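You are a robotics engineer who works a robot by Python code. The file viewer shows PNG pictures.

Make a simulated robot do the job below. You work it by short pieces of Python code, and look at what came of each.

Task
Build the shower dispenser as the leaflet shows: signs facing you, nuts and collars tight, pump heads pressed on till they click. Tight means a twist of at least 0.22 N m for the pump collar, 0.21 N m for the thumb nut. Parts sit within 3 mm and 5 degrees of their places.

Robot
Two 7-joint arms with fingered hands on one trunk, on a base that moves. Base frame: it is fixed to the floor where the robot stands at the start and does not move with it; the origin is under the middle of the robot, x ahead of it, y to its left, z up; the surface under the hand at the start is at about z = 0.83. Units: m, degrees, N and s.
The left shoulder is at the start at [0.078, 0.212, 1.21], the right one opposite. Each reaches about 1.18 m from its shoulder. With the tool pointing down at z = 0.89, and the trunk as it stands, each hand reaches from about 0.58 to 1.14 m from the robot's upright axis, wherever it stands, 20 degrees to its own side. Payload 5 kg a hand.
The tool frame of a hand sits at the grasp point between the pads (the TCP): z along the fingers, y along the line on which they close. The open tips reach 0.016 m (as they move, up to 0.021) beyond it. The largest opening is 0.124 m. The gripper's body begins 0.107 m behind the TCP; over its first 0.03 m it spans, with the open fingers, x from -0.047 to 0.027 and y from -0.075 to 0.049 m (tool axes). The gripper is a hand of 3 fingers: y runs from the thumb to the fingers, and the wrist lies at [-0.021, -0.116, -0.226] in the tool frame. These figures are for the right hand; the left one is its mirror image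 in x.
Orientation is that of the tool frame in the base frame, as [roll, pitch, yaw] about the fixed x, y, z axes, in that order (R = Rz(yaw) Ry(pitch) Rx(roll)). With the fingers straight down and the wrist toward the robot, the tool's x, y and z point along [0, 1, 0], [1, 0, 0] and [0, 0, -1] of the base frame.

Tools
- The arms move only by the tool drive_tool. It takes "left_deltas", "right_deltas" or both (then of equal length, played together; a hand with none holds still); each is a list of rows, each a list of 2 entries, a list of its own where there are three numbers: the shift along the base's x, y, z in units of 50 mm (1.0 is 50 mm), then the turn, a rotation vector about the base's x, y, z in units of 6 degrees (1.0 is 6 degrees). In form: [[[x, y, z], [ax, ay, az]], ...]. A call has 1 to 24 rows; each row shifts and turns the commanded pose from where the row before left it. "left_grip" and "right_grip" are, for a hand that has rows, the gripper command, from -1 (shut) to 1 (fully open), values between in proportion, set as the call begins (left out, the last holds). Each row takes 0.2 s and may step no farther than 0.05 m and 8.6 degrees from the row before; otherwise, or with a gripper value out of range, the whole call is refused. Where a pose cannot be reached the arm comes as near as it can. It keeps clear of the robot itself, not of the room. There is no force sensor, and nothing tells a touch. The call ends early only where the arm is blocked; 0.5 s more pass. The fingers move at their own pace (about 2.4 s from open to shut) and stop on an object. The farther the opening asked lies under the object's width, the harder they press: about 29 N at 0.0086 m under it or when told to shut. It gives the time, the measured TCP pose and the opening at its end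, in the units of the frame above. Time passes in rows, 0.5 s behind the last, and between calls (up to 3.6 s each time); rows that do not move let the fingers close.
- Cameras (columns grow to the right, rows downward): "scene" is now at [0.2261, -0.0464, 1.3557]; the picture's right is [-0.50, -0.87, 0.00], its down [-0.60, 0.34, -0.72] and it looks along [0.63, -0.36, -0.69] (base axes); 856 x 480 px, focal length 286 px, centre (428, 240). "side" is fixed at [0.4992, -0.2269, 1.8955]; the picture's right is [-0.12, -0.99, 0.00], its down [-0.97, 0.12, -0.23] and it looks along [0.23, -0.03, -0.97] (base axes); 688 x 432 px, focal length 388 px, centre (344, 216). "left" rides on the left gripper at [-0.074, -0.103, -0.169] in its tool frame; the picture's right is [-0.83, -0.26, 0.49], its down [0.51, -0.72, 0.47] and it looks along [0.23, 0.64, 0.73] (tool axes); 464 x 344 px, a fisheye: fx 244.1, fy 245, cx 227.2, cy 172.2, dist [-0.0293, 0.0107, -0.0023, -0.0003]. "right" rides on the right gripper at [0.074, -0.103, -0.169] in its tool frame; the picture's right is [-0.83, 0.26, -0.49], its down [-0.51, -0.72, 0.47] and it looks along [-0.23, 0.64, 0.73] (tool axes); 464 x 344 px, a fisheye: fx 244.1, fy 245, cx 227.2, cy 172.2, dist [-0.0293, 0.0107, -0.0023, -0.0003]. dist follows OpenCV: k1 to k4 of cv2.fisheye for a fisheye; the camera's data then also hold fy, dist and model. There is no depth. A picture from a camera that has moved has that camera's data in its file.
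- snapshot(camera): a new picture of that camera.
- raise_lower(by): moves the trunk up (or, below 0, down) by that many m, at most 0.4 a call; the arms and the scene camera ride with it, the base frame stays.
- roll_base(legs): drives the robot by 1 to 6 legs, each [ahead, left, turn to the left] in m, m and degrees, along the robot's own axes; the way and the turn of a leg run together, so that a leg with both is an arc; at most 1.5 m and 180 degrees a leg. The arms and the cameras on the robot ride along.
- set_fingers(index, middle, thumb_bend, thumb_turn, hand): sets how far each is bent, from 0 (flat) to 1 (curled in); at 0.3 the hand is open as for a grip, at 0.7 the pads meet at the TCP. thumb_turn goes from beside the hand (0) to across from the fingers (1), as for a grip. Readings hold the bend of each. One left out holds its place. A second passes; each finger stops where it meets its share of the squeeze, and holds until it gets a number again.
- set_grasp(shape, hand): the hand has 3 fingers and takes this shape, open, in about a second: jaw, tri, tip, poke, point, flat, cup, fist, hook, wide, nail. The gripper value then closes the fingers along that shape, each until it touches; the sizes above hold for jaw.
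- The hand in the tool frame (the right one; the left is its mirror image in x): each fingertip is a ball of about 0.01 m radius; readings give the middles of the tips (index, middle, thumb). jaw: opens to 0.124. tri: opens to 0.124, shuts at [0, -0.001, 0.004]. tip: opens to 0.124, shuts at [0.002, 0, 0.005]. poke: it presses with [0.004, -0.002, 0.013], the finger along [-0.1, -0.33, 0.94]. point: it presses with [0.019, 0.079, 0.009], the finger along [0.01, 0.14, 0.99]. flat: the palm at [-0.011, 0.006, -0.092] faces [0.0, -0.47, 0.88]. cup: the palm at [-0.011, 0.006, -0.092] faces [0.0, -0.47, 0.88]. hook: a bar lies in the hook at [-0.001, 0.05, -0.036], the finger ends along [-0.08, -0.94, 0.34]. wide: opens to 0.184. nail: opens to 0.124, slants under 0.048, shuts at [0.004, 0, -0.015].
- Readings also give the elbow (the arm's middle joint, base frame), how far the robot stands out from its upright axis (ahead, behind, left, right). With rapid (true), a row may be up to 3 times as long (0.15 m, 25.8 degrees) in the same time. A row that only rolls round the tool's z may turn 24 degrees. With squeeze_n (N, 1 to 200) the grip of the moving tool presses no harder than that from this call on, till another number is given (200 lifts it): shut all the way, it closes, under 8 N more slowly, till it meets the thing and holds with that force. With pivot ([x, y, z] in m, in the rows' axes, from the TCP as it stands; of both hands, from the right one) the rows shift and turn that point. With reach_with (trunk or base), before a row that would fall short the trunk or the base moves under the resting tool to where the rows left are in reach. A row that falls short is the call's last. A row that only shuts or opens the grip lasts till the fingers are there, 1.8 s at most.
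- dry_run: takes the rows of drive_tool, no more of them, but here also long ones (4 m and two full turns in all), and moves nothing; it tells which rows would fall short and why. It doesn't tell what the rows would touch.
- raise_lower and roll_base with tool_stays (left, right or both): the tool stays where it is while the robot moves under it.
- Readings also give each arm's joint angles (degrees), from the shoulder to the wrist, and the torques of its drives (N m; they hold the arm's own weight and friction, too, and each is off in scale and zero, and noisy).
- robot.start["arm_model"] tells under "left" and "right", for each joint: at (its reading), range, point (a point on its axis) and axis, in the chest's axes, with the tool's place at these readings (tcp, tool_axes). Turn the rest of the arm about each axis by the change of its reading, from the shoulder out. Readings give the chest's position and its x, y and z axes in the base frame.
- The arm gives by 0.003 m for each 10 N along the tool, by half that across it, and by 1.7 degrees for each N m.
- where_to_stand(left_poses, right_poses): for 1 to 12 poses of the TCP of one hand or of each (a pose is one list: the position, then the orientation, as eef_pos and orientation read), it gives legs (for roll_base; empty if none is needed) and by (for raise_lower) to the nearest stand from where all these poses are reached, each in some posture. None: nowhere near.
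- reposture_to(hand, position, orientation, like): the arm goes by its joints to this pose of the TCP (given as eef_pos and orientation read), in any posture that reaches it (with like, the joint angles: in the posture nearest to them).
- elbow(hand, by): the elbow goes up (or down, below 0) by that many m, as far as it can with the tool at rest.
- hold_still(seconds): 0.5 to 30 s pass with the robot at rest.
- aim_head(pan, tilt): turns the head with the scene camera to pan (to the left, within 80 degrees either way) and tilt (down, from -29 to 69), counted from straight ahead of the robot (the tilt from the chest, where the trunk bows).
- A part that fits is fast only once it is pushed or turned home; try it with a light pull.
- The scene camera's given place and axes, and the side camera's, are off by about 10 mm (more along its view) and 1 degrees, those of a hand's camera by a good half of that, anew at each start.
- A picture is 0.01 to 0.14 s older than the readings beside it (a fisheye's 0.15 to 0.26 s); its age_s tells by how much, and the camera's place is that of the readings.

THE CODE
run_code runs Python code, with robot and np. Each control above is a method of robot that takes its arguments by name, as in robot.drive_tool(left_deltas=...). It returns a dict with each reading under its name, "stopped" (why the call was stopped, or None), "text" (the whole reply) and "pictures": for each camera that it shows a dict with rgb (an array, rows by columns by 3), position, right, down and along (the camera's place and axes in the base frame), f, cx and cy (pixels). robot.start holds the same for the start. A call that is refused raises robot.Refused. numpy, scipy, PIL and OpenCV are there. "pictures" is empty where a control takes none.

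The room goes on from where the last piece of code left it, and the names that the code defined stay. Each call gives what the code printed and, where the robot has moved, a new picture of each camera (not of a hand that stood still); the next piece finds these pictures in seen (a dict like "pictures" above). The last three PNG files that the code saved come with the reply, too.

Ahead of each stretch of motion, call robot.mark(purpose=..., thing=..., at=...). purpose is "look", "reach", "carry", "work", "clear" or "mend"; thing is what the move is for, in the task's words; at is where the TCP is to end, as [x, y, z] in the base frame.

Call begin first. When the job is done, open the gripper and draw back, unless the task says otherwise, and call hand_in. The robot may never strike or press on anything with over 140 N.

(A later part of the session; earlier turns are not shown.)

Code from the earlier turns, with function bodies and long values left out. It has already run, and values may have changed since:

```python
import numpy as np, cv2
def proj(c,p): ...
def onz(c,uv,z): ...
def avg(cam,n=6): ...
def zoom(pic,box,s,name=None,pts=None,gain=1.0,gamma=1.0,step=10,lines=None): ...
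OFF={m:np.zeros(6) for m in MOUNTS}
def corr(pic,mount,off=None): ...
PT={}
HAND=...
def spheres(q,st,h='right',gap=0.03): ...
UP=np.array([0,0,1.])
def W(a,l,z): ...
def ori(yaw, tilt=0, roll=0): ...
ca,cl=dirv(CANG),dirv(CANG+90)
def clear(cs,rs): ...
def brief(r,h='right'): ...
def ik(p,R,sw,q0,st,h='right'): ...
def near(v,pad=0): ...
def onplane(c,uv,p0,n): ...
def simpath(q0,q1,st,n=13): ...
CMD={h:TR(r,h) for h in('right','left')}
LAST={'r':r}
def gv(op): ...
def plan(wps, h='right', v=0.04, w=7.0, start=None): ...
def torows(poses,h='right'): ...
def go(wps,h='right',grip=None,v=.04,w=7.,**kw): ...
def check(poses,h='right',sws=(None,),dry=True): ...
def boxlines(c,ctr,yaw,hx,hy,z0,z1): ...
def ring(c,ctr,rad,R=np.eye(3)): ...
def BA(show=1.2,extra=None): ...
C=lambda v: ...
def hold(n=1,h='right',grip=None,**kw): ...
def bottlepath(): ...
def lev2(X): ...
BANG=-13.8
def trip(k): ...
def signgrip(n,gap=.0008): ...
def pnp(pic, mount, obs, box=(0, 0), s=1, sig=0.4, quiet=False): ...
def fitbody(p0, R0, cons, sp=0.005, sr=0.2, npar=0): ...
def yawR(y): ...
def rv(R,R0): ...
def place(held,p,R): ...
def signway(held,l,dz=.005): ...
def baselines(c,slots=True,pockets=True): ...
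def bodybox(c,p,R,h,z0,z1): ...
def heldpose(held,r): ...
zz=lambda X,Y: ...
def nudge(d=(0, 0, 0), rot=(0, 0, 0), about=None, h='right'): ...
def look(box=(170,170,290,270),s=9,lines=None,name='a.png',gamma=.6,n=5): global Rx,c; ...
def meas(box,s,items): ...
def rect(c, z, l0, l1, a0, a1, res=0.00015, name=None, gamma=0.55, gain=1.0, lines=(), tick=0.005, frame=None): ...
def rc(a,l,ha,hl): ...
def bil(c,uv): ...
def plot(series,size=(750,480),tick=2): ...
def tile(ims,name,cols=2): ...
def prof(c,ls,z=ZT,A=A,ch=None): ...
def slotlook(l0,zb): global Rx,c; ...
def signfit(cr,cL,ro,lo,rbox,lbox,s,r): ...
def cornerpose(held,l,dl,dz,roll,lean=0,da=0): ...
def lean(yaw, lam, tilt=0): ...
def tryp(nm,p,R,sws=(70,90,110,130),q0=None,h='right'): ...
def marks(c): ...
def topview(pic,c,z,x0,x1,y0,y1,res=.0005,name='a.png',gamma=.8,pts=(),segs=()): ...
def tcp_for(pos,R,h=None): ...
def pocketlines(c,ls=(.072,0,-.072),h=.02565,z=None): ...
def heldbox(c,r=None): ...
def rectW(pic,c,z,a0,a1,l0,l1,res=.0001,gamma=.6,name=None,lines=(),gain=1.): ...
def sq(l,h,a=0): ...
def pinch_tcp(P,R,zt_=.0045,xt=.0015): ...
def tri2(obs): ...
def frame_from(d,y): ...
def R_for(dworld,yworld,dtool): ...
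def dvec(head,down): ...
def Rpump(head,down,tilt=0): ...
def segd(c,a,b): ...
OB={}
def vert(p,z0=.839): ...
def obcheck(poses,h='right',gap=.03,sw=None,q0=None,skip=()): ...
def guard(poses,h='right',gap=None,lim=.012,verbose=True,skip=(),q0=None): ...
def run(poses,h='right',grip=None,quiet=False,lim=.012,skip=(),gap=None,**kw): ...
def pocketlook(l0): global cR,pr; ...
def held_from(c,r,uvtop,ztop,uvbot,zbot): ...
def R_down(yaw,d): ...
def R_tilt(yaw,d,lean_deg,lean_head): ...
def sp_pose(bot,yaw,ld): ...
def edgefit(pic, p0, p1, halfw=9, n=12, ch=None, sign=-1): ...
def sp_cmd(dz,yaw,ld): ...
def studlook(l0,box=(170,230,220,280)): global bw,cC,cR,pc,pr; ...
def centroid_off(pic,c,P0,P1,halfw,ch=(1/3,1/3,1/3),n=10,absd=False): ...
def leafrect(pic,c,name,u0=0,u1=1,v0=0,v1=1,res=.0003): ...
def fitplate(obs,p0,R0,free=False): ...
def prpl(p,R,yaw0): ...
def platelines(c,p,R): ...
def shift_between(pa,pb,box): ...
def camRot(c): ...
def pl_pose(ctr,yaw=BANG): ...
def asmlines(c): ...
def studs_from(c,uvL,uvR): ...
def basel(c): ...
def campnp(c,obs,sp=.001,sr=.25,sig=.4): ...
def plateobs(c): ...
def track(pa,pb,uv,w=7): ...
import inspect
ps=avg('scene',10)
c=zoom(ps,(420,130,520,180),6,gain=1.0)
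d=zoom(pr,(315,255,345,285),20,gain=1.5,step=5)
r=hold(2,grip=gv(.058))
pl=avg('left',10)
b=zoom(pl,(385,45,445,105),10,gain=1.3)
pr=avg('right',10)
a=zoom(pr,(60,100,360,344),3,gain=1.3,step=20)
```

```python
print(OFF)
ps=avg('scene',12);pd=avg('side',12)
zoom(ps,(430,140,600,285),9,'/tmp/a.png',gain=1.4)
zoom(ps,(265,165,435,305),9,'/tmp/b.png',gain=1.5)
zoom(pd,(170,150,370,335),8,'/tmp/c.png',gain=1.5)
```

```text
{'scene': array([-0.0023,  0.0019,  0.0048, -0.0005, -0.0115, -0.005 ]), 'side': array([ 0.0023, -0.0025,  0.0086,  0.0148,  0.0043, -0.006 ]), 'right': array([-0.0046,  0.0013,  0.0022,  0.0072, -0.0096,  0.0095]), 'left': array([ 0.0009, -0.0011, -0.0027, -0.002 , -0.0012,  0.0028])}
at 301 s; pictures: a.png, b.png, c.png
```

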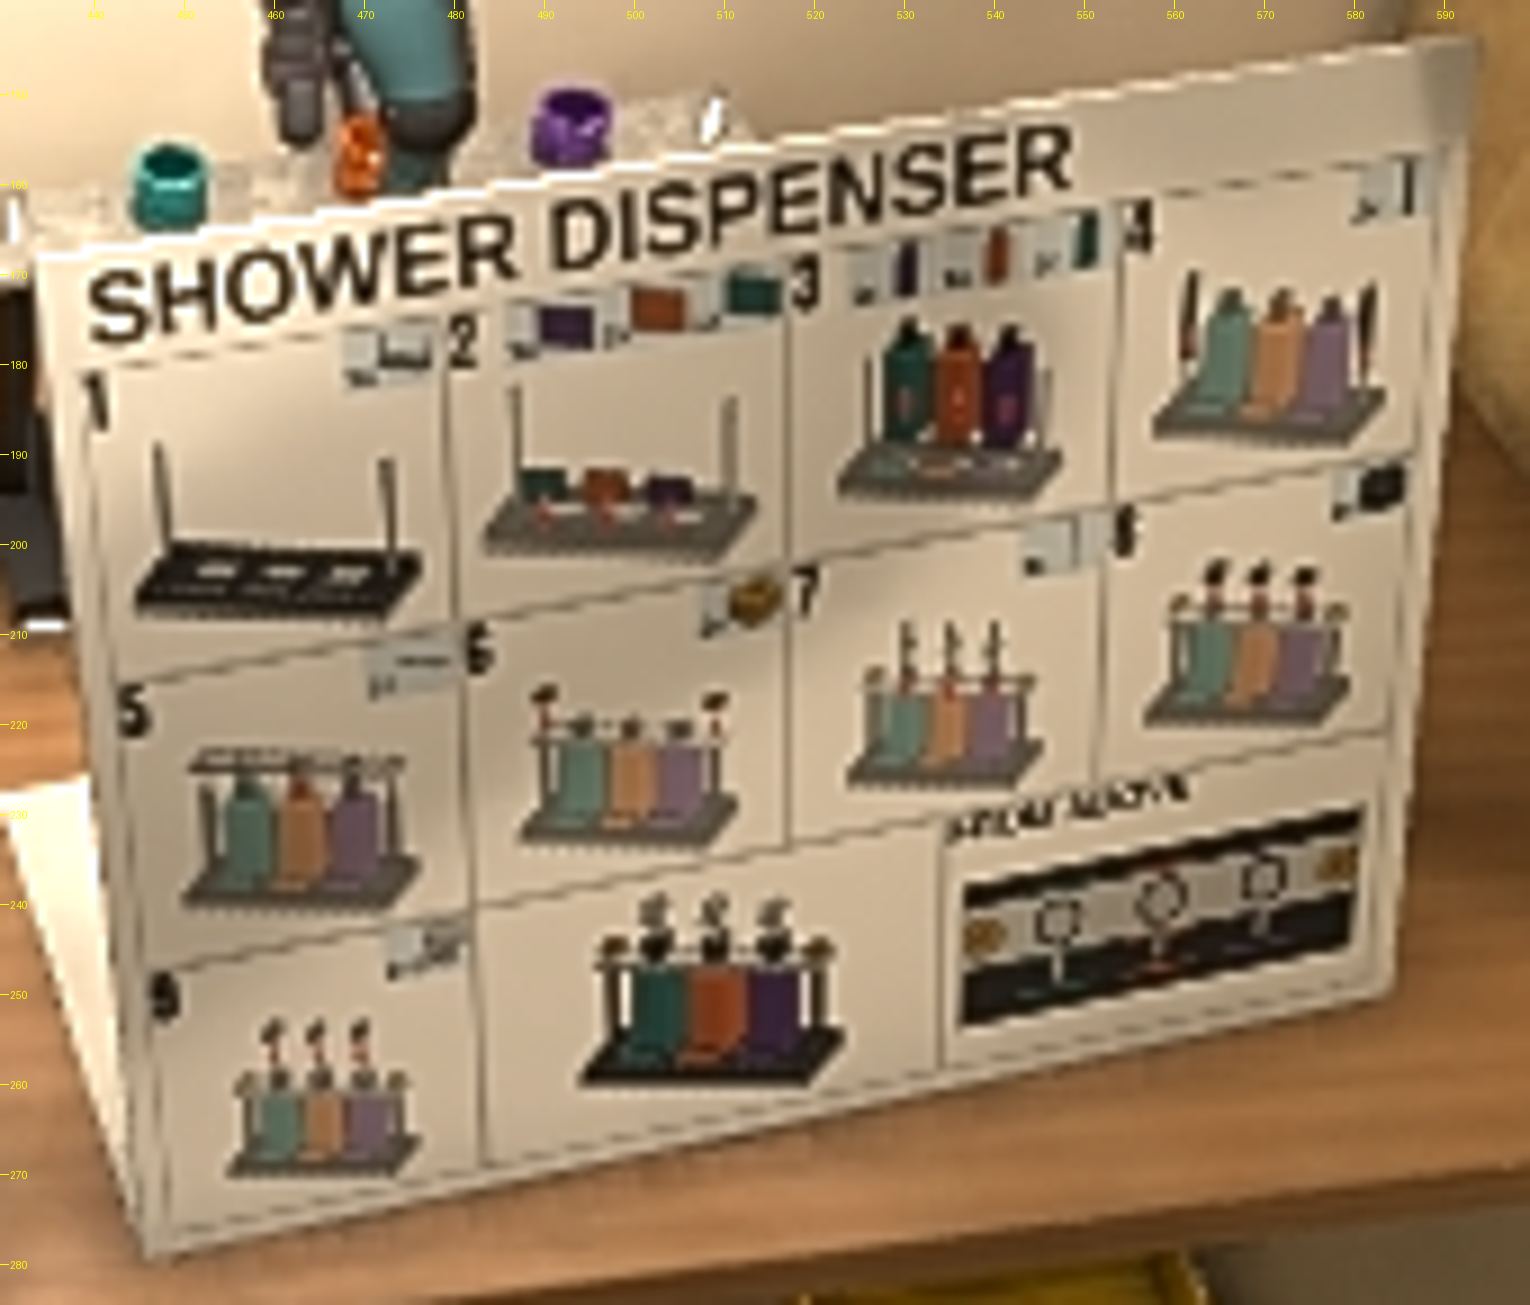

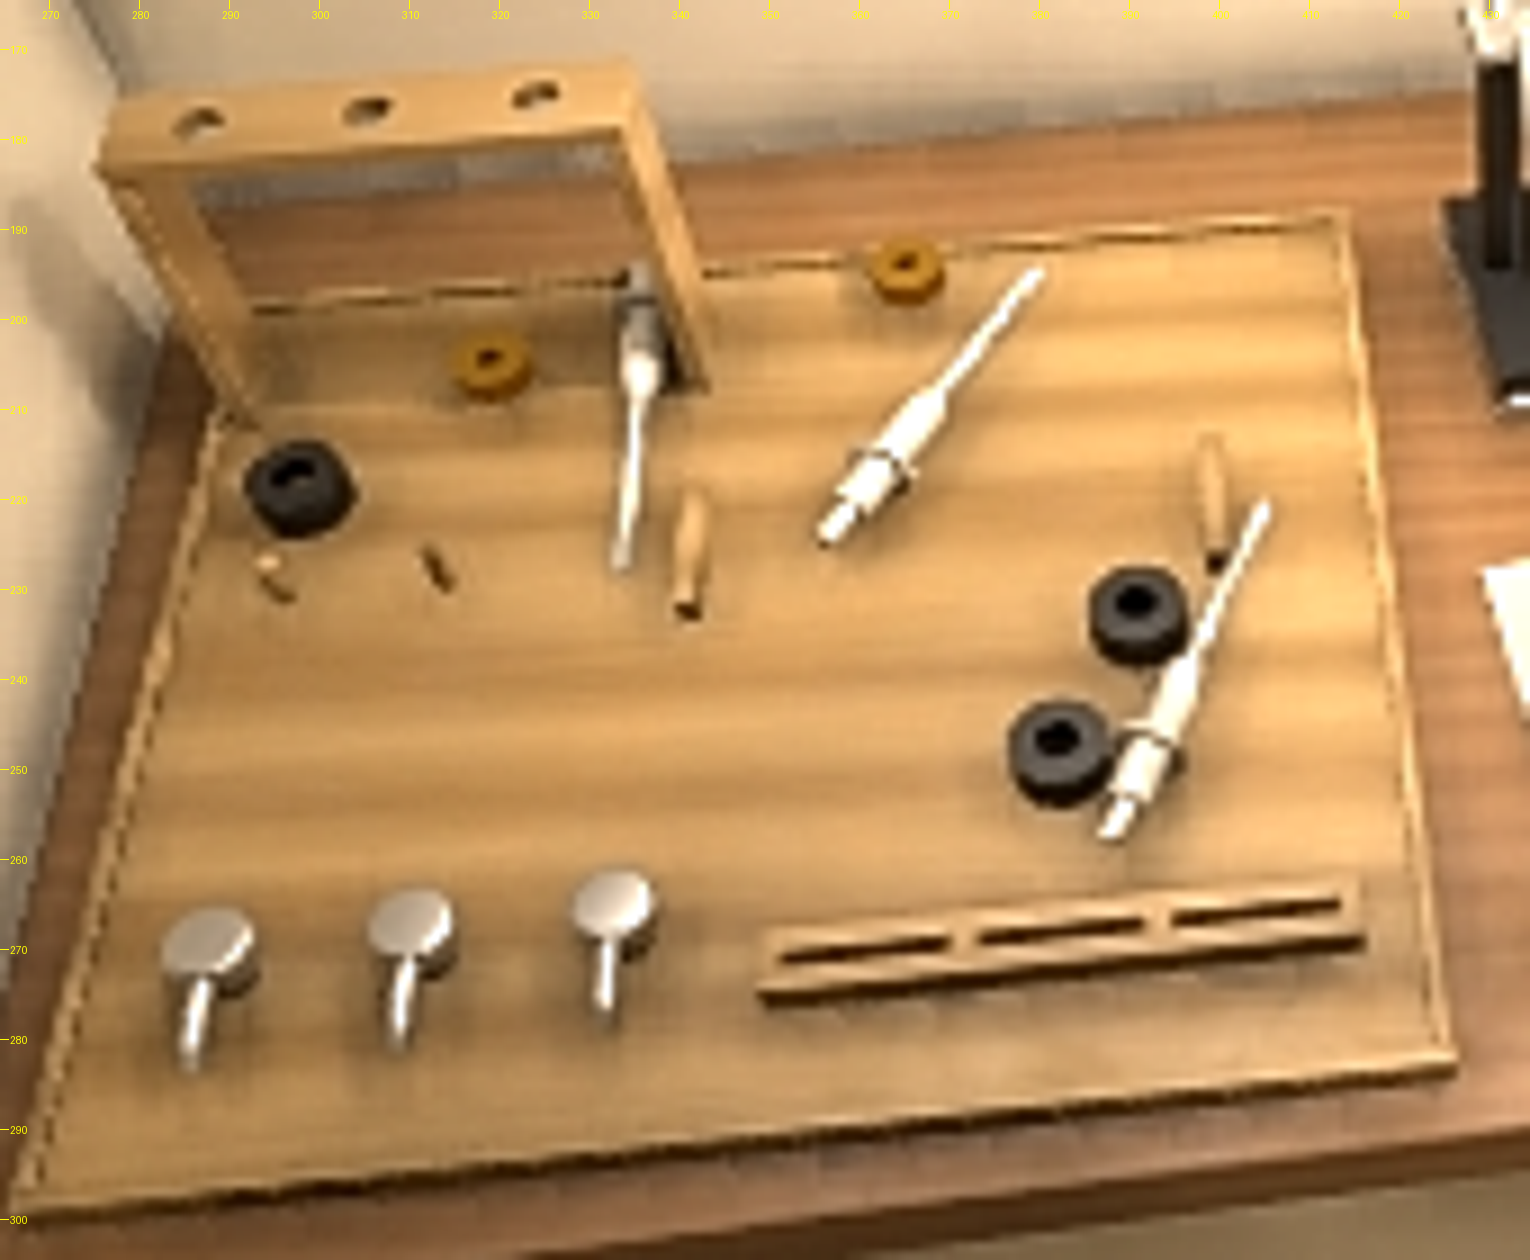

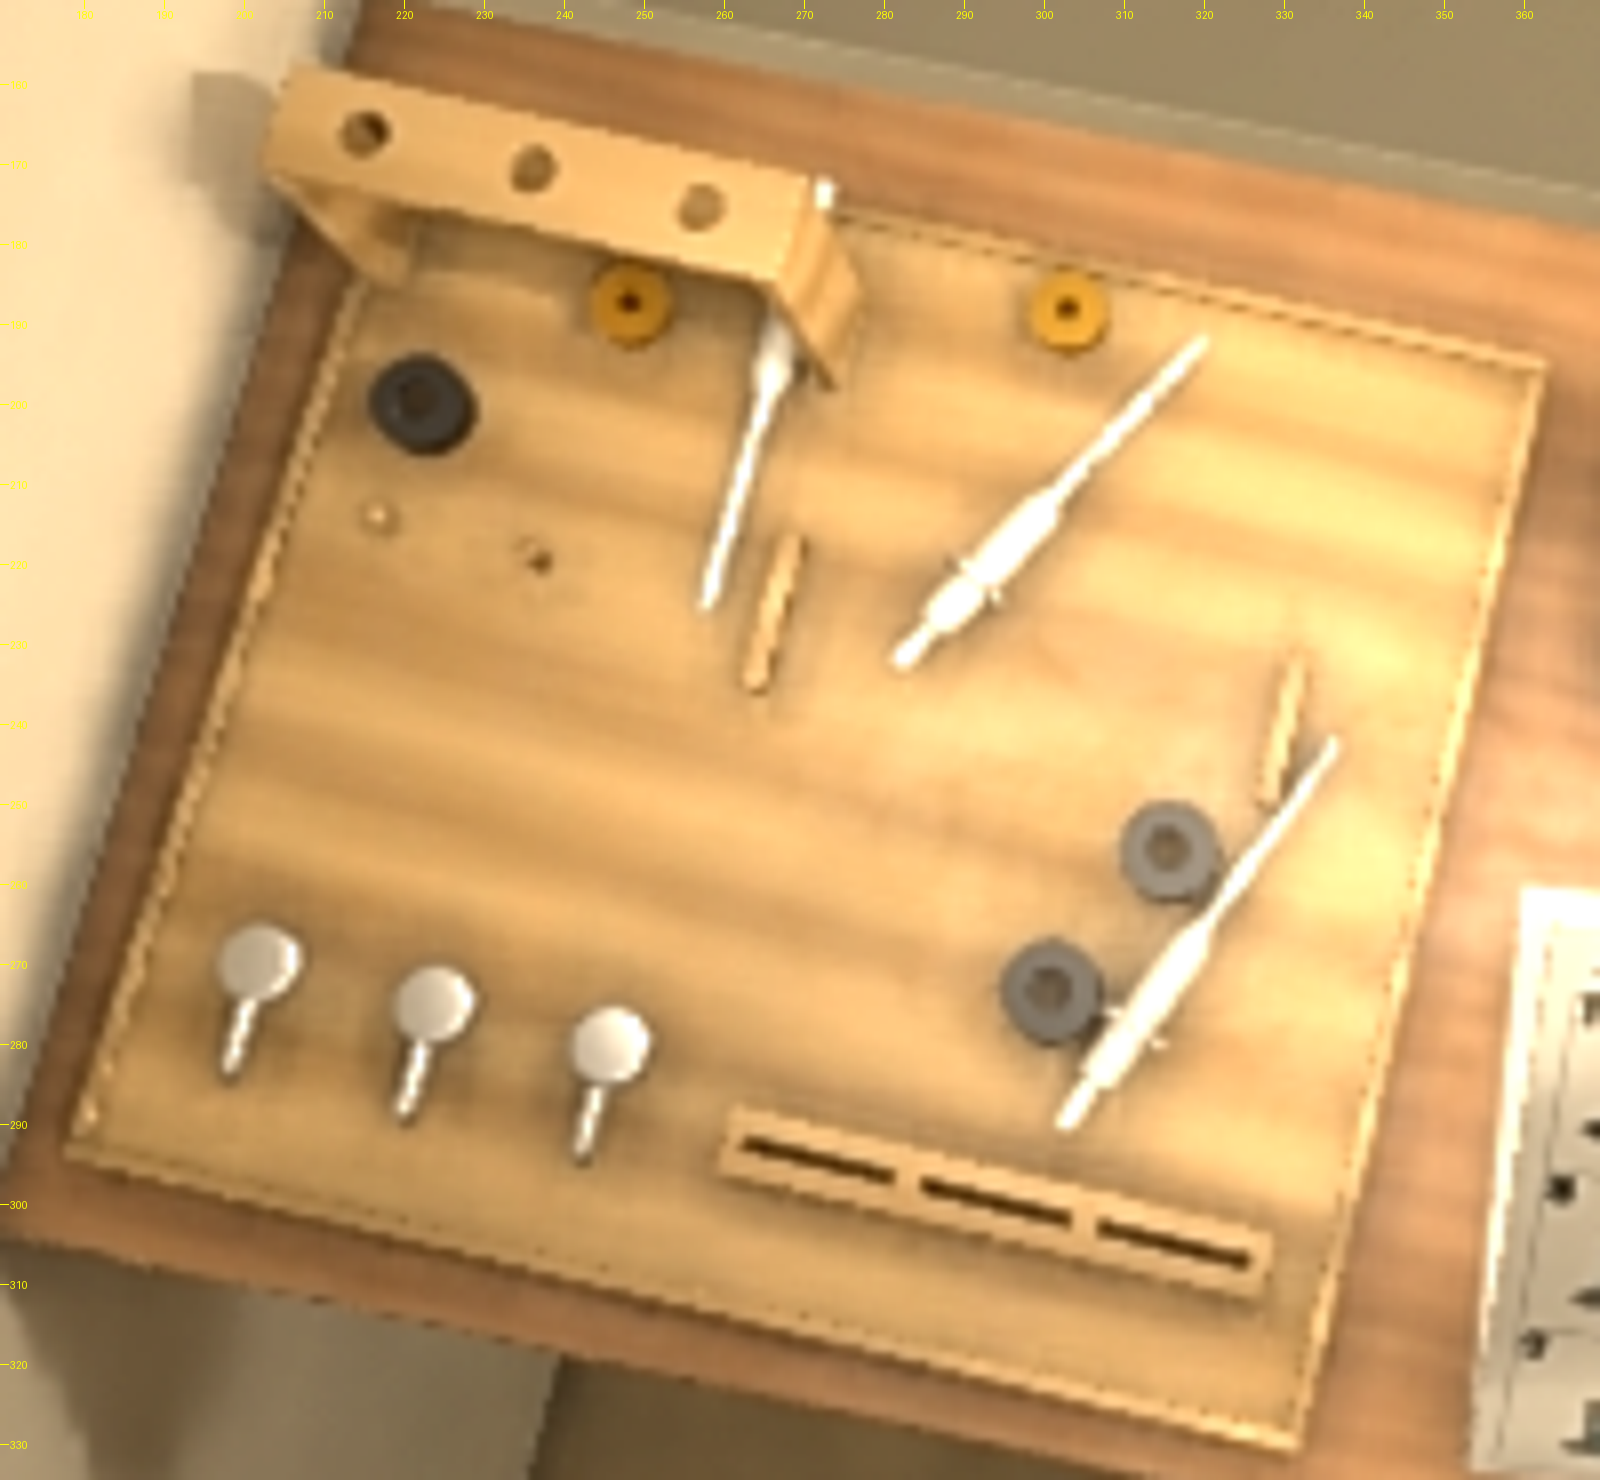

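```python
print(HAND)
st=LAST['r']; qn=np.array(st['right_joint angles']); qf=qn+np.array([0,0,0,0,180,-2*qn[5],180])
for nm,l,z in (('studR',-.125,1.0),('studL',.125,1.0),('mid',0,1.01)):
  for sw in (70,90,108):
    print(nm,'sw',sw)
    out=[]
    for sg in (1,-1):
        q=qf.copy()
        for d in range(0,131,10):
            R=ori(BANG+sg*d,1.5); q,e,es=ik(W(0,l,z),R,sw,q,st)
            c=clear(*spheres(q,st)); c.pop('top'); m=min(c.items(),key=lambda kv:kv[1])
            if d%20==0 or d in(70,90): out.append((sg*d,'%d:%s%s %s%.0f'%(sg*d,np.round(q[4:]).astype(int).tolist(),' e%.0f'%e if e>1 else '',m[0][:2],m[1]*1000)))
    print('   ',' | '.join(s for _,s in sorted(set(out))))
```

```text
[((-0.018, -0.083, -0.182), 0.036), ((-0.015, -0.055, -0.15), 0.036), ((-0.01, -0.03, -0.128), 0.033), ((-0.008, 0, -0.107), 0.03), ((-0.004, 0.022, -0.092), 0.026), ((0.074, -0.112, -0.18), 0.02), ((0.04, -0.098, -0.185), 0.012), ((0, -0.035, -0.09), 0.022), ((0, -0.045, -0.06), 0.018)]
studR sw 70
    -120:[43, -115, 137] e47 ba-39 | -100:[35, -115, 121] e8 ba-2 | -90:[32, -112, 113] ba19 | -80:[30, -108, 105] ba42 | -70:[29, -102, 97] le47 | -60:[29, -97, 89] le52 | -40:[31, -84, 72] le62 | -20:[38, -71, 52] ba60 | 0:[51, -61, 27] ba58 | 20:[68, -57, -2] ba59 | 40:[86, -60, -31] ba61 | 60:[99, -70, -57] le57 | 70:[103, -76, -68] le55 | 80:[105, -82, -79] ba44 | 90:[106, -89, -89] ba23 | 100:[106, -96, -99] ba3 | 120:[101, -108, -120] ba-32
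studR sw 90
    -120:[62, -113, 144] ba-33 | -100:[54, -107, 130] ba-1 | -90:[51, -103, 123] ba19 | -80:[47, -99, 116] ba42 | -70:[45, -94, 109] ba65 | -60:[43, -88, 101] ba70 | -40:[42, -75, 84] ba64 | -20:[46, -61, 64] ba60 | 0:[58, -49, 38] ba58 | 20:[79, -43, 3] ba59 | 40:[102, -47, -32] ba61 | 60:[117, -58, -61] ba66 | 70:[121, -66, -73] ba66 | 80:[124, -73, -83] ba45 | 90:[124, -81, -93] ba24 | 100:[124, -88, -103] ba4 | 120:[119, -102, -122] ba-32
studR sw 108
    -120:[78, -104, 147] ba-33 | -100:[69, -97, 136] ba-1 | -90:[65, -93, 129] ba19 | -80:[61, -89, 123] sh40 | -70:[57, -84, 117] sh51 | -60:[54, -78, 110] sh62 | -40:[50, -65, 94] ba64 | -20:[51, -51, 75] ba60 | 0:[63, -37, 48] ba58 | 20:[91, -30, 5] ba59 | 40:[121, -36, -39] ba61 | 60:[136, -50, -69] sh54 | 70:[140, -58, -80] sh45 | 80:[141, -67, -89] sh37 | 90:[142, -75, -99] ba23 | 100:[141, -83, -107] ba3 | 120:[136, -98, -126] ba-33
studL sw 70
    -120:[55, -115, 157] e84 ba-22 | -100:[45, -115, 139] e62 ba15 | -90:[40, -115, 131] e44 ba37 | -80:[36, -115, 122] e22 le47 | -70:[33, -114, 114] le43 | -60:[30, -109, 106] le41 | -40:[28, -98, 90] le43 | -20:[30, -85, 72] le49 | 0:[37, -72, 52] le53 | 20:[50, -62, 28] le52 | 40:[68, -57, -1] le47 | 60:[86, -61, -30] le45 | 70:[93, -65, -43] le46 | 80:[98, -70, -55] le51 | 90:[102, -76, -66] ba38 | 100:[105, -82, -76] ba18 | 120:[106, -95, -96] ba-16
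studL sw 90
    -120:[73, -115, 162] e19 ba-15 | -100:[63, -115, 147] ba19 | -90:[59, -112, 140] ba39 | -80:[54, -109, 133] sh61 | -70:[50, -105, 125] sh67 | -60:[47, -100, 118] sh74 | -40:[42, -89, 102] le82 | -20:[41, -76, 85] le77 | 0:[45, -62, 65] ba78 | 20:[57, -49, 39] le69 | 40:[78, -43, 5] le68 | 60:[101, -47, -31] sh71 | 70:[109, -52, -46] sh63 | 80:[116, -58, -59] sh57 | 90:[120, -65, -71] ba39 | 100:[123, -72, -81] ba19 | 120:[123, -86, -100] ba-16
studL sw 108
    -120:[89, -108, 163] ba-13 | -100:[79, -104, 151] ba19 | -90:[74, -101, 145] sh24 | -80:[69, -98, 138] sh29 | -70:[64, -94, 132] sh35 | -60:[60, -90, 126] sh42 | -40:[53, -79, 112] sh57 | -20:[48, -66, 96] sh68 | 0:[49, -51, 77] sh73 | 20:[60, -37, 50] sh68 | 40:[88, -30, 8] sh56 | 60:[119, -35, -37] sh39 | 70:[128, -41, -54] sh31 | 80:[135, -48, -67] sh26 | 90:[138, -56, -79] sh23 | 100:[140, -64, -88] ba21 | 120:[140, -80, -105] ba-14
mid sw 70
    -120:[50, -115, 148] e78 ba-32 | -100:[40, -115, 131] e48 ba5 | -90:[36, -115, 122] e25 ba28 | -80:[33, -115, 114] ba51 | -70:[31, -110, 106] le50 | -60:[29, -105, 98] le52 | -40:[29, -92, 81] le59 | -20:[34, -79, 63] le68 | 0:[43, -67, 41] ba68 | 20:[59, -59, 14] ba68 | 40:[77, -59, -15] le64 | 60:[93, -65, -43] le57 | 70:[98, -70, -55] le57 | 80:[103, -76, -66] ba51 | 90:[105, -82, -76] ba30 | 100:[106, -89, -86] ba10 | 120:[105, -102, -105] ba-24
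mid sw 90
    -120:[69, -115, 154] e13 ba-25 | -100:[59, -112, 139] ba9 | -90:[55, -109, 132] ba29 | -80:[51, -105, 125] ba51 | -70:[48, -101, 117] sh66 | -60:[45, -96, 110] sh75 | -40:[42, -83, 94] ba74 | -20:[43, -69, 76] ba70 | 0:[50, -56, 53] ba68 | 20:[67, -46, 23] ba68 | 40:[90, -44, -13] ba71 | 60:[110, -52, -46] sh67 | 70:[116, -58, -59] sh61 | 80:[120, -65, -70] ba52 | 90:[123, -72, -81] ba31 | 100:[124, -80, -90] ba11 | 120:[123, -94, -108] ba-24
mid sw 108
    -120:[84, -107, 157] ba-23 | -100:[74, -102, 144] ba9 | -90:[70, -98, 138] sh19 | -80:[65, -95, 132] sh26 | -70:[61, -90, 125] sh35 | -60:[57, -85, 118] sh44 | -40:[51, -73, 104] sh64 | -20:[49, -59, 87] ba70 | 0:[54, -45, 64] ba68 | 20:[73, -33, 30] ba68 | 40:[105, -32, -16] sh59 | 60:[129, -42, -53] sh42 | 70:[135, -49, -67] sh32 | 80:[139, -57, -78] sh23 | 90:[140, -65, -88] sh18 | 100:[141, -73, -97] ba13 | 120:[139, -88, -113] ba-23
at 301 s; pictures: none, as the robot has not moved
```

```python
pr=avg('right',12);pl=avg('left',12)
cr=corr(pr,'right');cl_=corr(pl,'left');cs=corr(ps,'scene');cd=corr(pd,'side')
N2=PT['nut2'];N1=PT['nut1']
def nutl(c,P,rad=.013,h=.014,ri=.004): return [ring(c,P,rad),ring(c,P-UP*h,rad),ring(c,P,ri)]
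ims=[]
for p_,c_,s in ((pr,cr,14),(pl,cl_,14),(ps,cs,14),(pd,cd,14)):
    u=proj(c_,N2); ims.append(zoom(p_,(u[0]-30,u[1]-25,u[0]+34,u[1]+30),s,gain=1.5,lines=nutl(c_,N2)))
tile(ims,'/tmp/t.png')
```

```text
at 301 s; pictures: t.png
```

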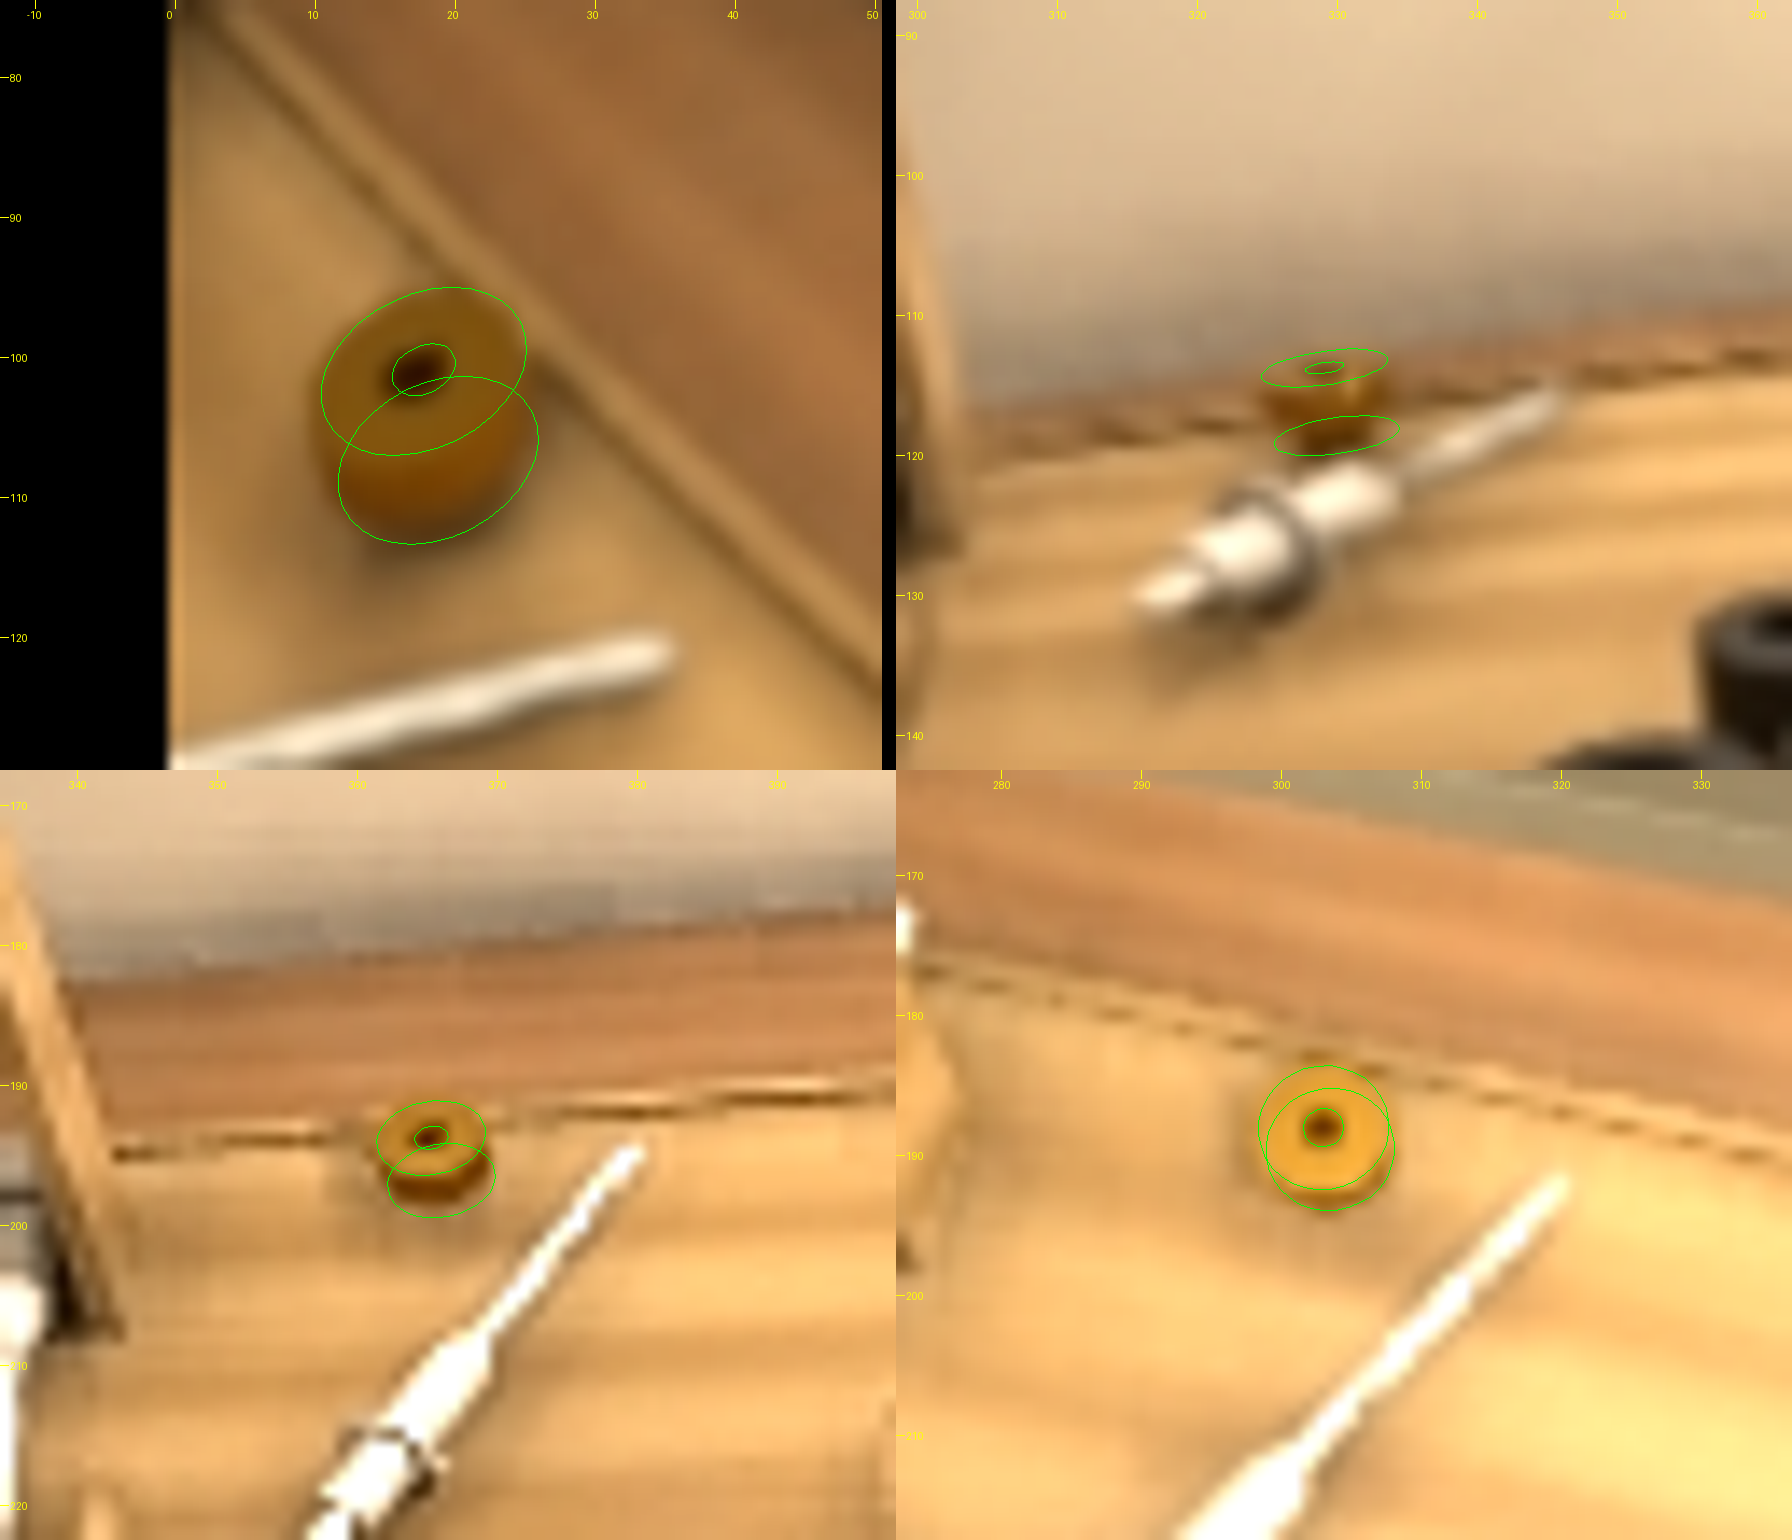

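```python
P,res=tri2([(cr,(17.2,101.2)),(cs,(365.0,193.7)),(cd,(303.0,188.0))]);print(P,res)
def toC(p): return np.array([p@ca,p@cl,p[2]])
for c_,uv in ((cr,(10,84.3)),(cr,(30,104.3)),(cr,(45,118.5)),(cs,(350,194.5)),(cs,(380,192)),(cd,(290,180.7)),(cd,(320,186.7))):
    print(((toC(onz(c_,uv,.841))-toC(P))*1000).round(1))
T,res=tri2([(cr,(35,121)),(cs,(380,194.5)),(cd,(320.3,191.8)),(cl_,(346,116))]);print('tip',T,res,((toC(T)-toC(P))*1000).round(1))
T2,res=tri2([(cs,(355.7,224.8)),(cd,(281.3,232.5)),(cl_,(315.7,130.2))]);print('top',T2,res,np.linalg.norm(T2-T))
PT['pump3 tip']=T;PT['pump3 top']=T2;PT['nut2']=P
print(np.degrees(np.arctan2(*(T2-T)[1::-1])))
for yaw in range(-90,1,10):
    R=ori(yaw,1.5);out=[]
    for nm,pts in (('jaw',[(.010,.027),(-.014,.025),(.002,-.029)]),('tip',[(0,.029),(0,-.029)])):
        B=np.array([P+R[:,0]*x+R[:,1]*y for x,y in pts]);B[:,2]=.8505
        out.append('%s a_max %.1f tube %.1f'%(nm,((B-P)@ca).max()*1000,(segd(B,T,T2).min()-.0125)*1000))
    print(yaw,out)
```

```text
[ 0.851  -0.1618  0.8536] [array([ 0.1, -0.1]), array([0.2, 0.3]), array([-0.2,  0.3])]
[ 19.2  59.6 -12.6]
[ 17.6 -12.  -12.6]
[ 16.7 -55.9 -12.6]
[ 18.9  53.8 -12.6]
[ 16.3 -48.6 -12.6]
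[ 18.5  42.9 -12.6]
[ 18.  -44.4 -12.6]
tip [ 0.838  -0.2076  0.8416] [array([ 0.1, -0. ]), array([-0.1,  0.2]), array([-0.4,  0.3]), array([ 0.1, -0.3])] [  2.1 -47.6 -12. ]
top [ 0.732  -0.0914  0.8555] [array([ 0.1, -0.3]), array([-0.3,  0.1]), array([0.2, 0.2])] 0.15788807481214143
132.3581237280166
-90 ['jaw a_max 18.0 tube 2.8', 'tip a_max 9.1 tube 10.1']
-80 ['jaw a_max 21.6 tube 4.7', 'tip a_max 13.7 tube 14.0']
-70 ['jaw a_max 24.6 tube 7.3', 'tip a_max 18.0 tube 18.3']
-60 ['jaw a_max 26.8 tube 10.6', 'tip a_max 21.6 tube 23.1']
-50 ['jaw a_max 28.2 tube 14.5', 'tip a_max 24.7 tube 28.0']
-40 ['jaw a_max 28.8 tube 18.8', 'tip a_max 26.9 tube 24.4']
-30 ['jaw a_max 28.5 tube 21.4', 'tip a_max 28.4 tube 19.5']
-20 ['jaw a_max 27.3 tube 16.6', 'tip a_max 29.0 tube 14.9']
-10 ['jaw a_max 26.8 tube 12.3', 'tip a_max 28.7 tube 10.8']
0 ['jaw a_max 28.1 tube 8.5', 'tip a_max 27.5 tube 7.2']
at 301 s; pictures: none, as the robot has not moved
```

```python
st=LAST['r']
RN2=ori(86,1.5); pN2=np.array([P[0],P[1],.8555])
for sw in (70,85,100,115):
    q,e,_=ik(pN2,RN2,sw,[90,60,-100,80,130,-60,-80],st); cs_,rs_=spheres(q,st); d=clear(cs_,rs_)
    for k,(a_,b_,r_) in OB.items(): d[k]=(segd(cs_,a_,b_)-rs_-r_).min()
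    print(sw,q.round(0),round(e,1),{k:round(float(v),3) for k,v in d.items() if v<.06})
for S,RS,E,RE in (((.63,-.19,1.08),ori(-20,15),(.66,-.15,1.08),ori(55,5)),((.60,-.17,1.10),ori(-25,20),(.62,-.15,1.10),ori(30,15)),((.60,-.17,1.10),ori(-25,20),(.72,-.16,1.02),ori(80,3))):
    q0,e0,_=ik(np.array(S),RS,105,qn,st); q1,e1,_=ik(np.array(E),RE,105,[100,60,-118,96,100,-40,-30],st)
    print('S',q0.round(0),round(e0,1),'E',q1.round(0),round(e1,1)); simpath(q0,q1,st,9)
```

```text
70 [ 74.  19. -67.  31. 105. -71. -87.] 0.0 {'leaf': 0.005, 'back': -0.012, 'rackF': 0.036, 'rackB': 0.025, 'rackR': 0.036}
85 [ 78.  20. -83.  31. 120. -67. -88.] 0.0 {'leaf': 0.024, 'back': -0.012, 'rackF': 0.036, 'rackB': 0.025, 'rackR': 0.036}
100 [ 82.  20. -99.  31. 136. -64. -91.] 0.0 {'leaf': 0.041, 'back': -0.011, 'rackF': 0.036, 'rackB': 0.025, 'rackR': 0.036}
115 [  86.   18. -115.   31.  152.  -61.  -95.] 0.0 {'leaf': 0.052, 'back': -0.011, 'rackF': 0.036, 'rackB': 0.025, 'rackR': 0.036}
S [ 108.   50. -116.  128. -148.   85.  -70.] 0.0 E [ 111.   55. -115.  108.   96.  -32.   -6.] 0.0
0.00 [ 0.63 -0.19  1.08] a 0.66 dev 0.00 {'leaf': 0.095}
0.12 [ 0.549 -0.134  1.026] a 0.56 dev 0.11 {'leaf': 0.085}
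0.25 [ 0.492 -0.057  1.047] a 0.49 dev 0.19 {}
0.38 [0.5   0.009 1.116] a 0.47 dev 0.23 {}
0.50 [0.571 0.03  1.184] a 0.53 dev 0.23 {}
0.62 [ 0.665 -0.003  1.207] a 0.63 dev 0.19 {'leaf': 0.099}
0.75 [ 0.728 -0.069  1.176] a 0.71 dev 0.14 {'leaf': 0.081, 'shelf': 0.091}
0.88 [ 0.724 -0.128  1.118] a 0.73 dev 0.08 {'shelf': 0.072}
1.00 [ 0.66 -0.15  1.08] a 0.67 dev 0.00 {'leaf': 0.059, 'shelf': 0.058}
S [ 108.   45. -115.  133. -150.   98.  -62.] 0.0 E [ 114.   61. -120.  126.   38.  -36.   65.] 0.0
0.00 [ 0.6  -0.17  1.1 ] a 0.62 dev 0.00 {'leaf': 0.094}
0.12 [ 0.534 -0.126  1.041] a 0.55 dev 0.10 {'leaf': 0.091}
0.25 [ 0.471 -0.068  1.035] a 0.47 dev 0.18 {}
0.38 [ 0.445 -0.011  1.072] a 0.43 dev 0.22 {}
0.50 [0.468 0.023 1.125] a 0.44 dev 0.23 {}
0.62 [0.525 0.021 1.163] a 0.49 dev 0.21 {}
0.75 [ 0.587 -0.019  1.17 ] a 0.56 dev 0.15 {}
0.88 [ 0.625 -0.082  1.144] a 0.62 dev 0.08 {}
1.00 [ 0.62 -0.15  1.1 ] a 0.64 dev 0.00 {'leaf': 0.079}
S [ 108.   45. -115.  133. -150.   98.  -62.] 0.0 E [ 101.   45. -110.   85.  129.  -46.  -60.] 0.0
0.00 [ 0.6  -0.17  1.1 ] a 0.62 dev 0.00 {'leaf': 0.094}
0.12 [ 0.514 -0.123  1.016] a 0.53 dev 0.13 {'leaf': 0.097}
0.25 [ 0.452 -0.031  1.034] a 0.44 dev 0.21 {}
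0.38 [0.491 0.057 1.117] a 0.45 dev 0.25 {}
0.50 [0.625 0.074 1.189] a 0.57 dev 0.26 {'shelf': 0.096, 'left': 0.095}
0.62 [0.772 0.005 1.188] a 0.73 dev 0.24 {'shelf': 0.073, 'left': 0.086}
0.75 [ 0.842 -0.1    1.115] a 0.83 dev 0.17 {'leaf': 0.082, 'shelf': 0.053, 'back': 0.061}
0.88 [ 0.808 -0.166  1.033] a 0.82 dev 0.09 {'leaf': 0.054, 'shelf': 0.037, 'back': 0.087}
1.00 [ 0.72 -0.16  1.02] a 0.73 dev 0.00 {'leaf': 0.086, 'shelf': 0.025}
at 301 s; pictures: none, as the robot has not moved
```

```python
RN2=lean(84,10,5.5); pN2=pinch_tcp(np.array([P[0],P[1],.8508]),RN2,.004,.002)
for sw in (85,100,115):
    q,e,_=ik(pN2,RN2,sw,[90,60,-100,80,130,-60,-80],st); cs_,rs_=spheres(q,st); d=clear(cs_,rs_)
    for k,(a_,b_,r_) in OB.items(): d[k]=(segd(cs_,a_,b_)-rs_-r_).min()
    print(sw,q.round(0),round(e,1),{k:round(float(v),3) for k,v in d.items() if v<.06})
for S,RS,E,RE in (((.66,-.17,1.09),ori(-12,10,30),(.64,-.13,1.09),ori(50,15)),((.65,-.16,1.10),ori(-10,10,40),(.65,-.13,1.09),lean(60,10,12))):
    q0,e0,_=ik(np.array(S),RS,105,qn,st); q1,e1,_=ik(np.array(E),RE,100,[100,60,-118,96,100,-40,-30],st)
    print('S',q0.round(0),round(e0,1),'E',q1.round(0),round(e1,1)); simpath(q0,q1,st,9)
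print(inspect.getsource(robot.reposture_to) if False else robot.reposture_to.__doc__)
```

```text
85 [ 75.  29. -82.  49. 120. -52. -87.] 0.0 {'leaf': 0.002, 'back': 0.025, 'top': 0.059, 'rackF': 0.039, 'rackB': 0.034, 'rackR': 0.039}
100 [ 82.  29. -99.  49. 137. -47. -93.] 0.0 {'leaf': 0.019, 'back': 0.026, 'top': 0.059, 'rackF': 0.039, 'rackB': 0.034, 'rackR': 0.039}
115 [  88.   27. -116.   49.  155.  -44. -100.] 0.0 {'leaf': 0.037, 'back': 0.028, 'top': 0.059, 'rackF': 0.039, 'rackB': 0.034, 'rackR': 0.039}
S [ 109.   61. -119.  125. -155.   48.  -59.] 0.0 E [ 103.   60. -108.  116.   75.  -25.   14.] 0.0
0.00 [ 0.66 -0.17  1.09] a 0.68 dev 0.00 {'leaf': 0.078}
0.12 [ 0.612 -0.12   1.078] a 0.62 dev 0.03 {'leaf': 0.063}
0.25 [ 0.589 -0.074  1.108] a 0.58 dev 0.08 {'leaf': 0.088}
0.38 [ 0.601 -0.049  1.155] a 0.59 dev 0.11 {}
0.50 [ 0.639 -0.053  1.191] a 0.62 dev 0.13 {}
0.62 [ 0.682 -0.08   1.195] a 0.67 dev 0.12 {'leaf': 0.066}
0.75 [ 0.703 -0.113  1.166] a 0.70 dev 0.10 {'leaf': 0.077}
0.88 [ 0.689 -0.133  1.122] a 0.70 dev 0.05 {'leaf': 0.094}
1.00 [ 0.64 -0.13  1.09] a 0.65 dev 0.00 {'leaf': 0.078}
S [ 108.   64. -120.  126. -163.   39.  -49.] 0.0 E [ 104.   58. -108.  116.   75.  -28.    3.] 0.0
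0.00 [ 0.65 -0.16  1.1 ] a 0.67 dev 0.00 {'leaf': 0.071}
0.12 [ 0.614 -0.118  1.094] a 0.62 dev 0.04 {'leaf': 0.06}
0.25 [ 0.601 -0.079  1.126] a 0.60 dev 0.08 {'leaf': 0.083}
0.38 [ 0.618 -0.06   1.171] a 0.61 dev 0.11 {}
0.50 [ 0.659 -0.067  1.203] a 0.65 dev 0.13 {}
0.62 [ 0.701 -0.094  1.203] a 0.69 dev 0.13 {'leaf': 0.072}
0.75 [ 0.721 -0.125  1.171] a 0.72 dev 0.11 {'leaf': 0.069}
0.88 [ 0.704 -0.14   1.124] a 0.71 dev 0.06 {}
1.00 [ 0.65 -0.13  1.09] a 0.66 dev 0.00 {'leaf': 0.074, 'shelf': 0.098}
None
at 301 s; pictures: none, as the robot has not moved
```

```python
p0,R0=CMD['right']
S=np.array([.66,-.17,1.09]);RS=ori(-14,10,30)
wps=[(p0+[0,0,.05],R0,.025),(W(0,.08,1.06),ori(-16,3,0),.045),(W(-.02,.21,1.08),ori(-16,7,12),.045),(S,RS,.045)]
poses=plan(wps)
guard(poses,skip=('orangeN',)); check(poses)
```

```text
guard n 12 q [98, 62, -106, 125, -154, 53, -64] err 0.0 {'shelf': (0.042, 4)}
check sw None n 12 end q [  98.   62. -106.  125. -154.   53.  -64.] sw 98 err 0.0 {'leaf': (0.061, 0), 'shelf': (0.042, 4), 'back': (0.065, 1)}
  dry: every row is in reach
at 301 s; pictures: scene, side
```

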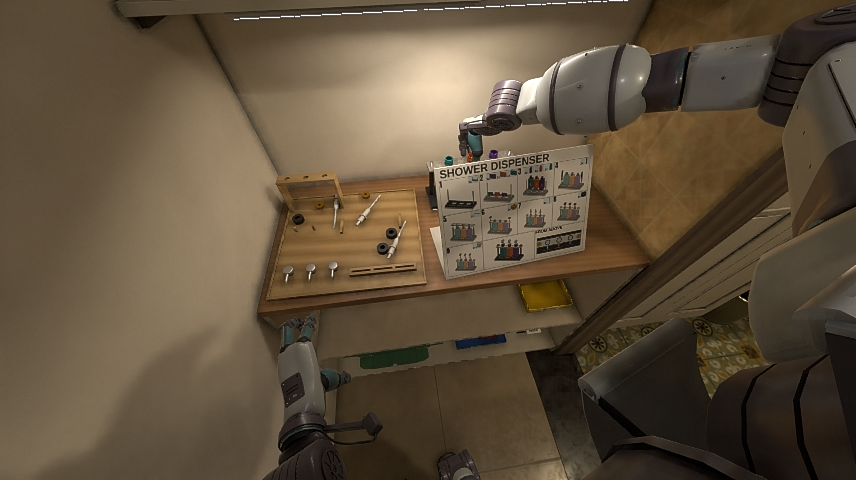

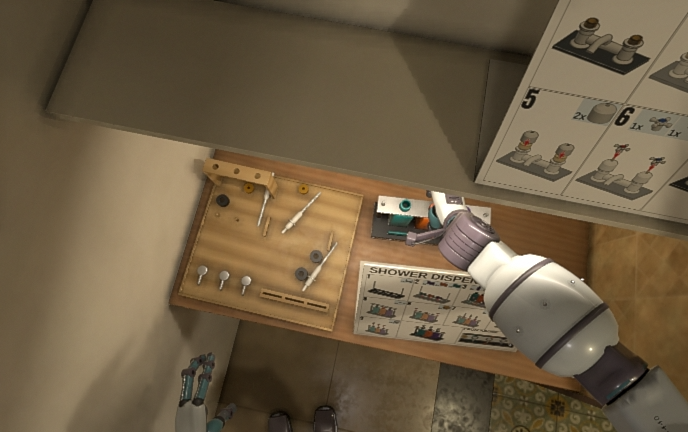

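```python
prS=pr; stS=LAST['r']   # picture of the seated plate, kept for later
robot.mark(purpose='clear',thing='top plate',at=S.tolist())
r=run(poses)
st=LAST['r']; q0=np.array(st['right_joint angles'])
for E,RE in (((.64,-.13,1.09),ori(50,15)),((.66,-.13,1.07),lean(60,10,10))):
  for sw in (100,108):
    q1,e1,_=ik(np.array(E),RE,sw,[100,60,-118,96,100,-40,-30],st)
    print('E',q1.round(0),round(e1,1)); simpath(q0,q1,st,9)
```

```text
guard n 12 q [98, 62, -106, 125, -154, 53, -64] err 0.0 {'shelf': (0.042, 4), 'orangeN': (0.043, 0)}
stopped: None | t 303.9 | pos [0.6583, -0.1681, 1.0923] [170.3, -29.6, 75.3] gap 0.0564 bend [0.52, 0.52, 0.53, 1.0]
  q [97.8, 61.9, -105.2, 125.6, -153.5, 54.1, -63.5] elbow [0.2649, -0.6194, 1.3609] chest [-0.0089, 0.001, 1.3751] pitch 8.6
  clear {'leaf': 0.082} sw 98
  off cmd mm [-1.7  1.9  2.3] deg [-0.32  0.35 -0.55]
E [ 103.   60. -108.  116.   75.  -25.   14.] 0.0
0.00 [ 0.659 -0.166  1.091] a 0.68 dev 0.00 {'leaf': 0.082}
0.12 [ 0.605 -0.11   1.077] a 0.61 dev 0.04 {'leaf': 0.072}
0.25 [ 0.576 -0.061  1.109] a 0.57 dev 0.10 {}
0.38 [ 0.585 -0.034  1.16 ] a 0.57 dev 0.13 {}
0.50 [ 0.625 -0.038  1.199] a 0.61 dev 0.14 {}
0.62 [ 0.672 -0.065  1.204] a 0.66 dev 0.13 {'leaf': 0.068}
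0.75 [ 0.699 -0.101  1.174] a 0.70 dev 0.11 {'leaf': 0.079}
0.88 [ 0.688 -0.127  1.126] a 0.69 dev 0.06 {'leaf': 0.099}
1.00 [ 0.64 -0.13  1.09] a 0.65 dev 0.00 {'leaf': 0.078}
E [ 115.   58. -122.  116.   74.  -18.   19.] 0.0
0.00 [ 0.659 -0.166  1.091] a 0.68 dev 0.00 {'leaf': 0.082}
0.12 [ 0.604 -0.114  1.072] a 0.61 dev 0.04 {'leaf': 0.069}
0.25 [ 0.572 -0.067  1.096] a 0.56 dev 0.09 {'leaf': 0.095}
0.38 [ 0.575 -0.039  1.138] a 0.56 dev 0.12 {}
0.50 [ 0.608 -0.036  1.172] a 0.59 dev 0.13 {'leaf': 0.098}
0.62 [ 0.65  -0.057  1.179] a 0.64 dev 0.12 {'leaf': 0.064}
0.75 [ 0.678 -0.089  1.158] a 0.67 dev 0.09 {'leaf': 0.082}
0.88 [ 0.675 -0.117  1.121] a 0.68 dev 0.05 {'leaf': 0.099}
1.00 [ 0.64 -0.13  1.09] a 0.65 dev 0.00 {'leaf': 0.078}
E [ 102.   57. -107.  113.   75.  -29.    2.] 0.0
0.00 [ 0.659 -0.166  1.091] a 0.68 dev 0.00 {'leaf': 0.082}
0.12 [ 0.606 -0.106  1.077] a 0.61 dev 0.06 {'leaf': 0.076}
0.25 [ 0.579 -0.053  1.11 ] a 0.57 dev 0.12 {}
0.38 [ 0.593 -0.024  1.164] a 0.57 dev 0.16 {}
0.50 [ 0.639 -0.028  1.204] a 0.62 dev 0.17 {}
0.62 [ 0.693 -0.058  1.207] a 0.68 dev 0.16 {'leaf': 0.072}
0.75 [ 0.725 -0.097  1.17 ] a 0.72 dev 0.12 {'leaf': 0.062}
0.88 [ 0.714 -0.126  1.114] a 0.72 dev 0.07 {}
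1.00 [ 0.66 -0.13  1.07] a 0.67 dev 0.00 {'leaf': 0.079, 'shelf': 0.097}
E [ 112.   54. -120.  113.   75.  -22.    6.] 0.0
0.00 [ 0.659 -0.166  1.091] a 0.68 dev 0.00 {'leaf': 0.082}
0.12 [ 0.605 -0.11   1.071] a 0.61 dev 0.06 {'leaf': 0.073}
0.25 [ 0.574 -0.059  1.097] a 0.56 dev 0.11 {}
0.38 [ 0.582 -0.028  1.142] a 0.56 dev 0.15 {}
0.50 [ 0.622 -0.025  1.178] a 0.60 dev 0.16 {}
0.62 [ 0.673 -0.047  1.183] a 0.65 dev 0.14 {'leaf': 0.067}
0.75 [ 0.705 -0.083  1.155] a 0.70 dev 0.11 {'leaf': 0.063}
0.88 [ 0.702 -0.116  1.109] a 0.70 dev 0.06 {}
1.00 [ 0.66 -0.13  1.07] a 0.67 dev 0.00 {'leaf': 0.079, 'shelf': 0.097}
at 304 s; pictures: scene, right, side
```

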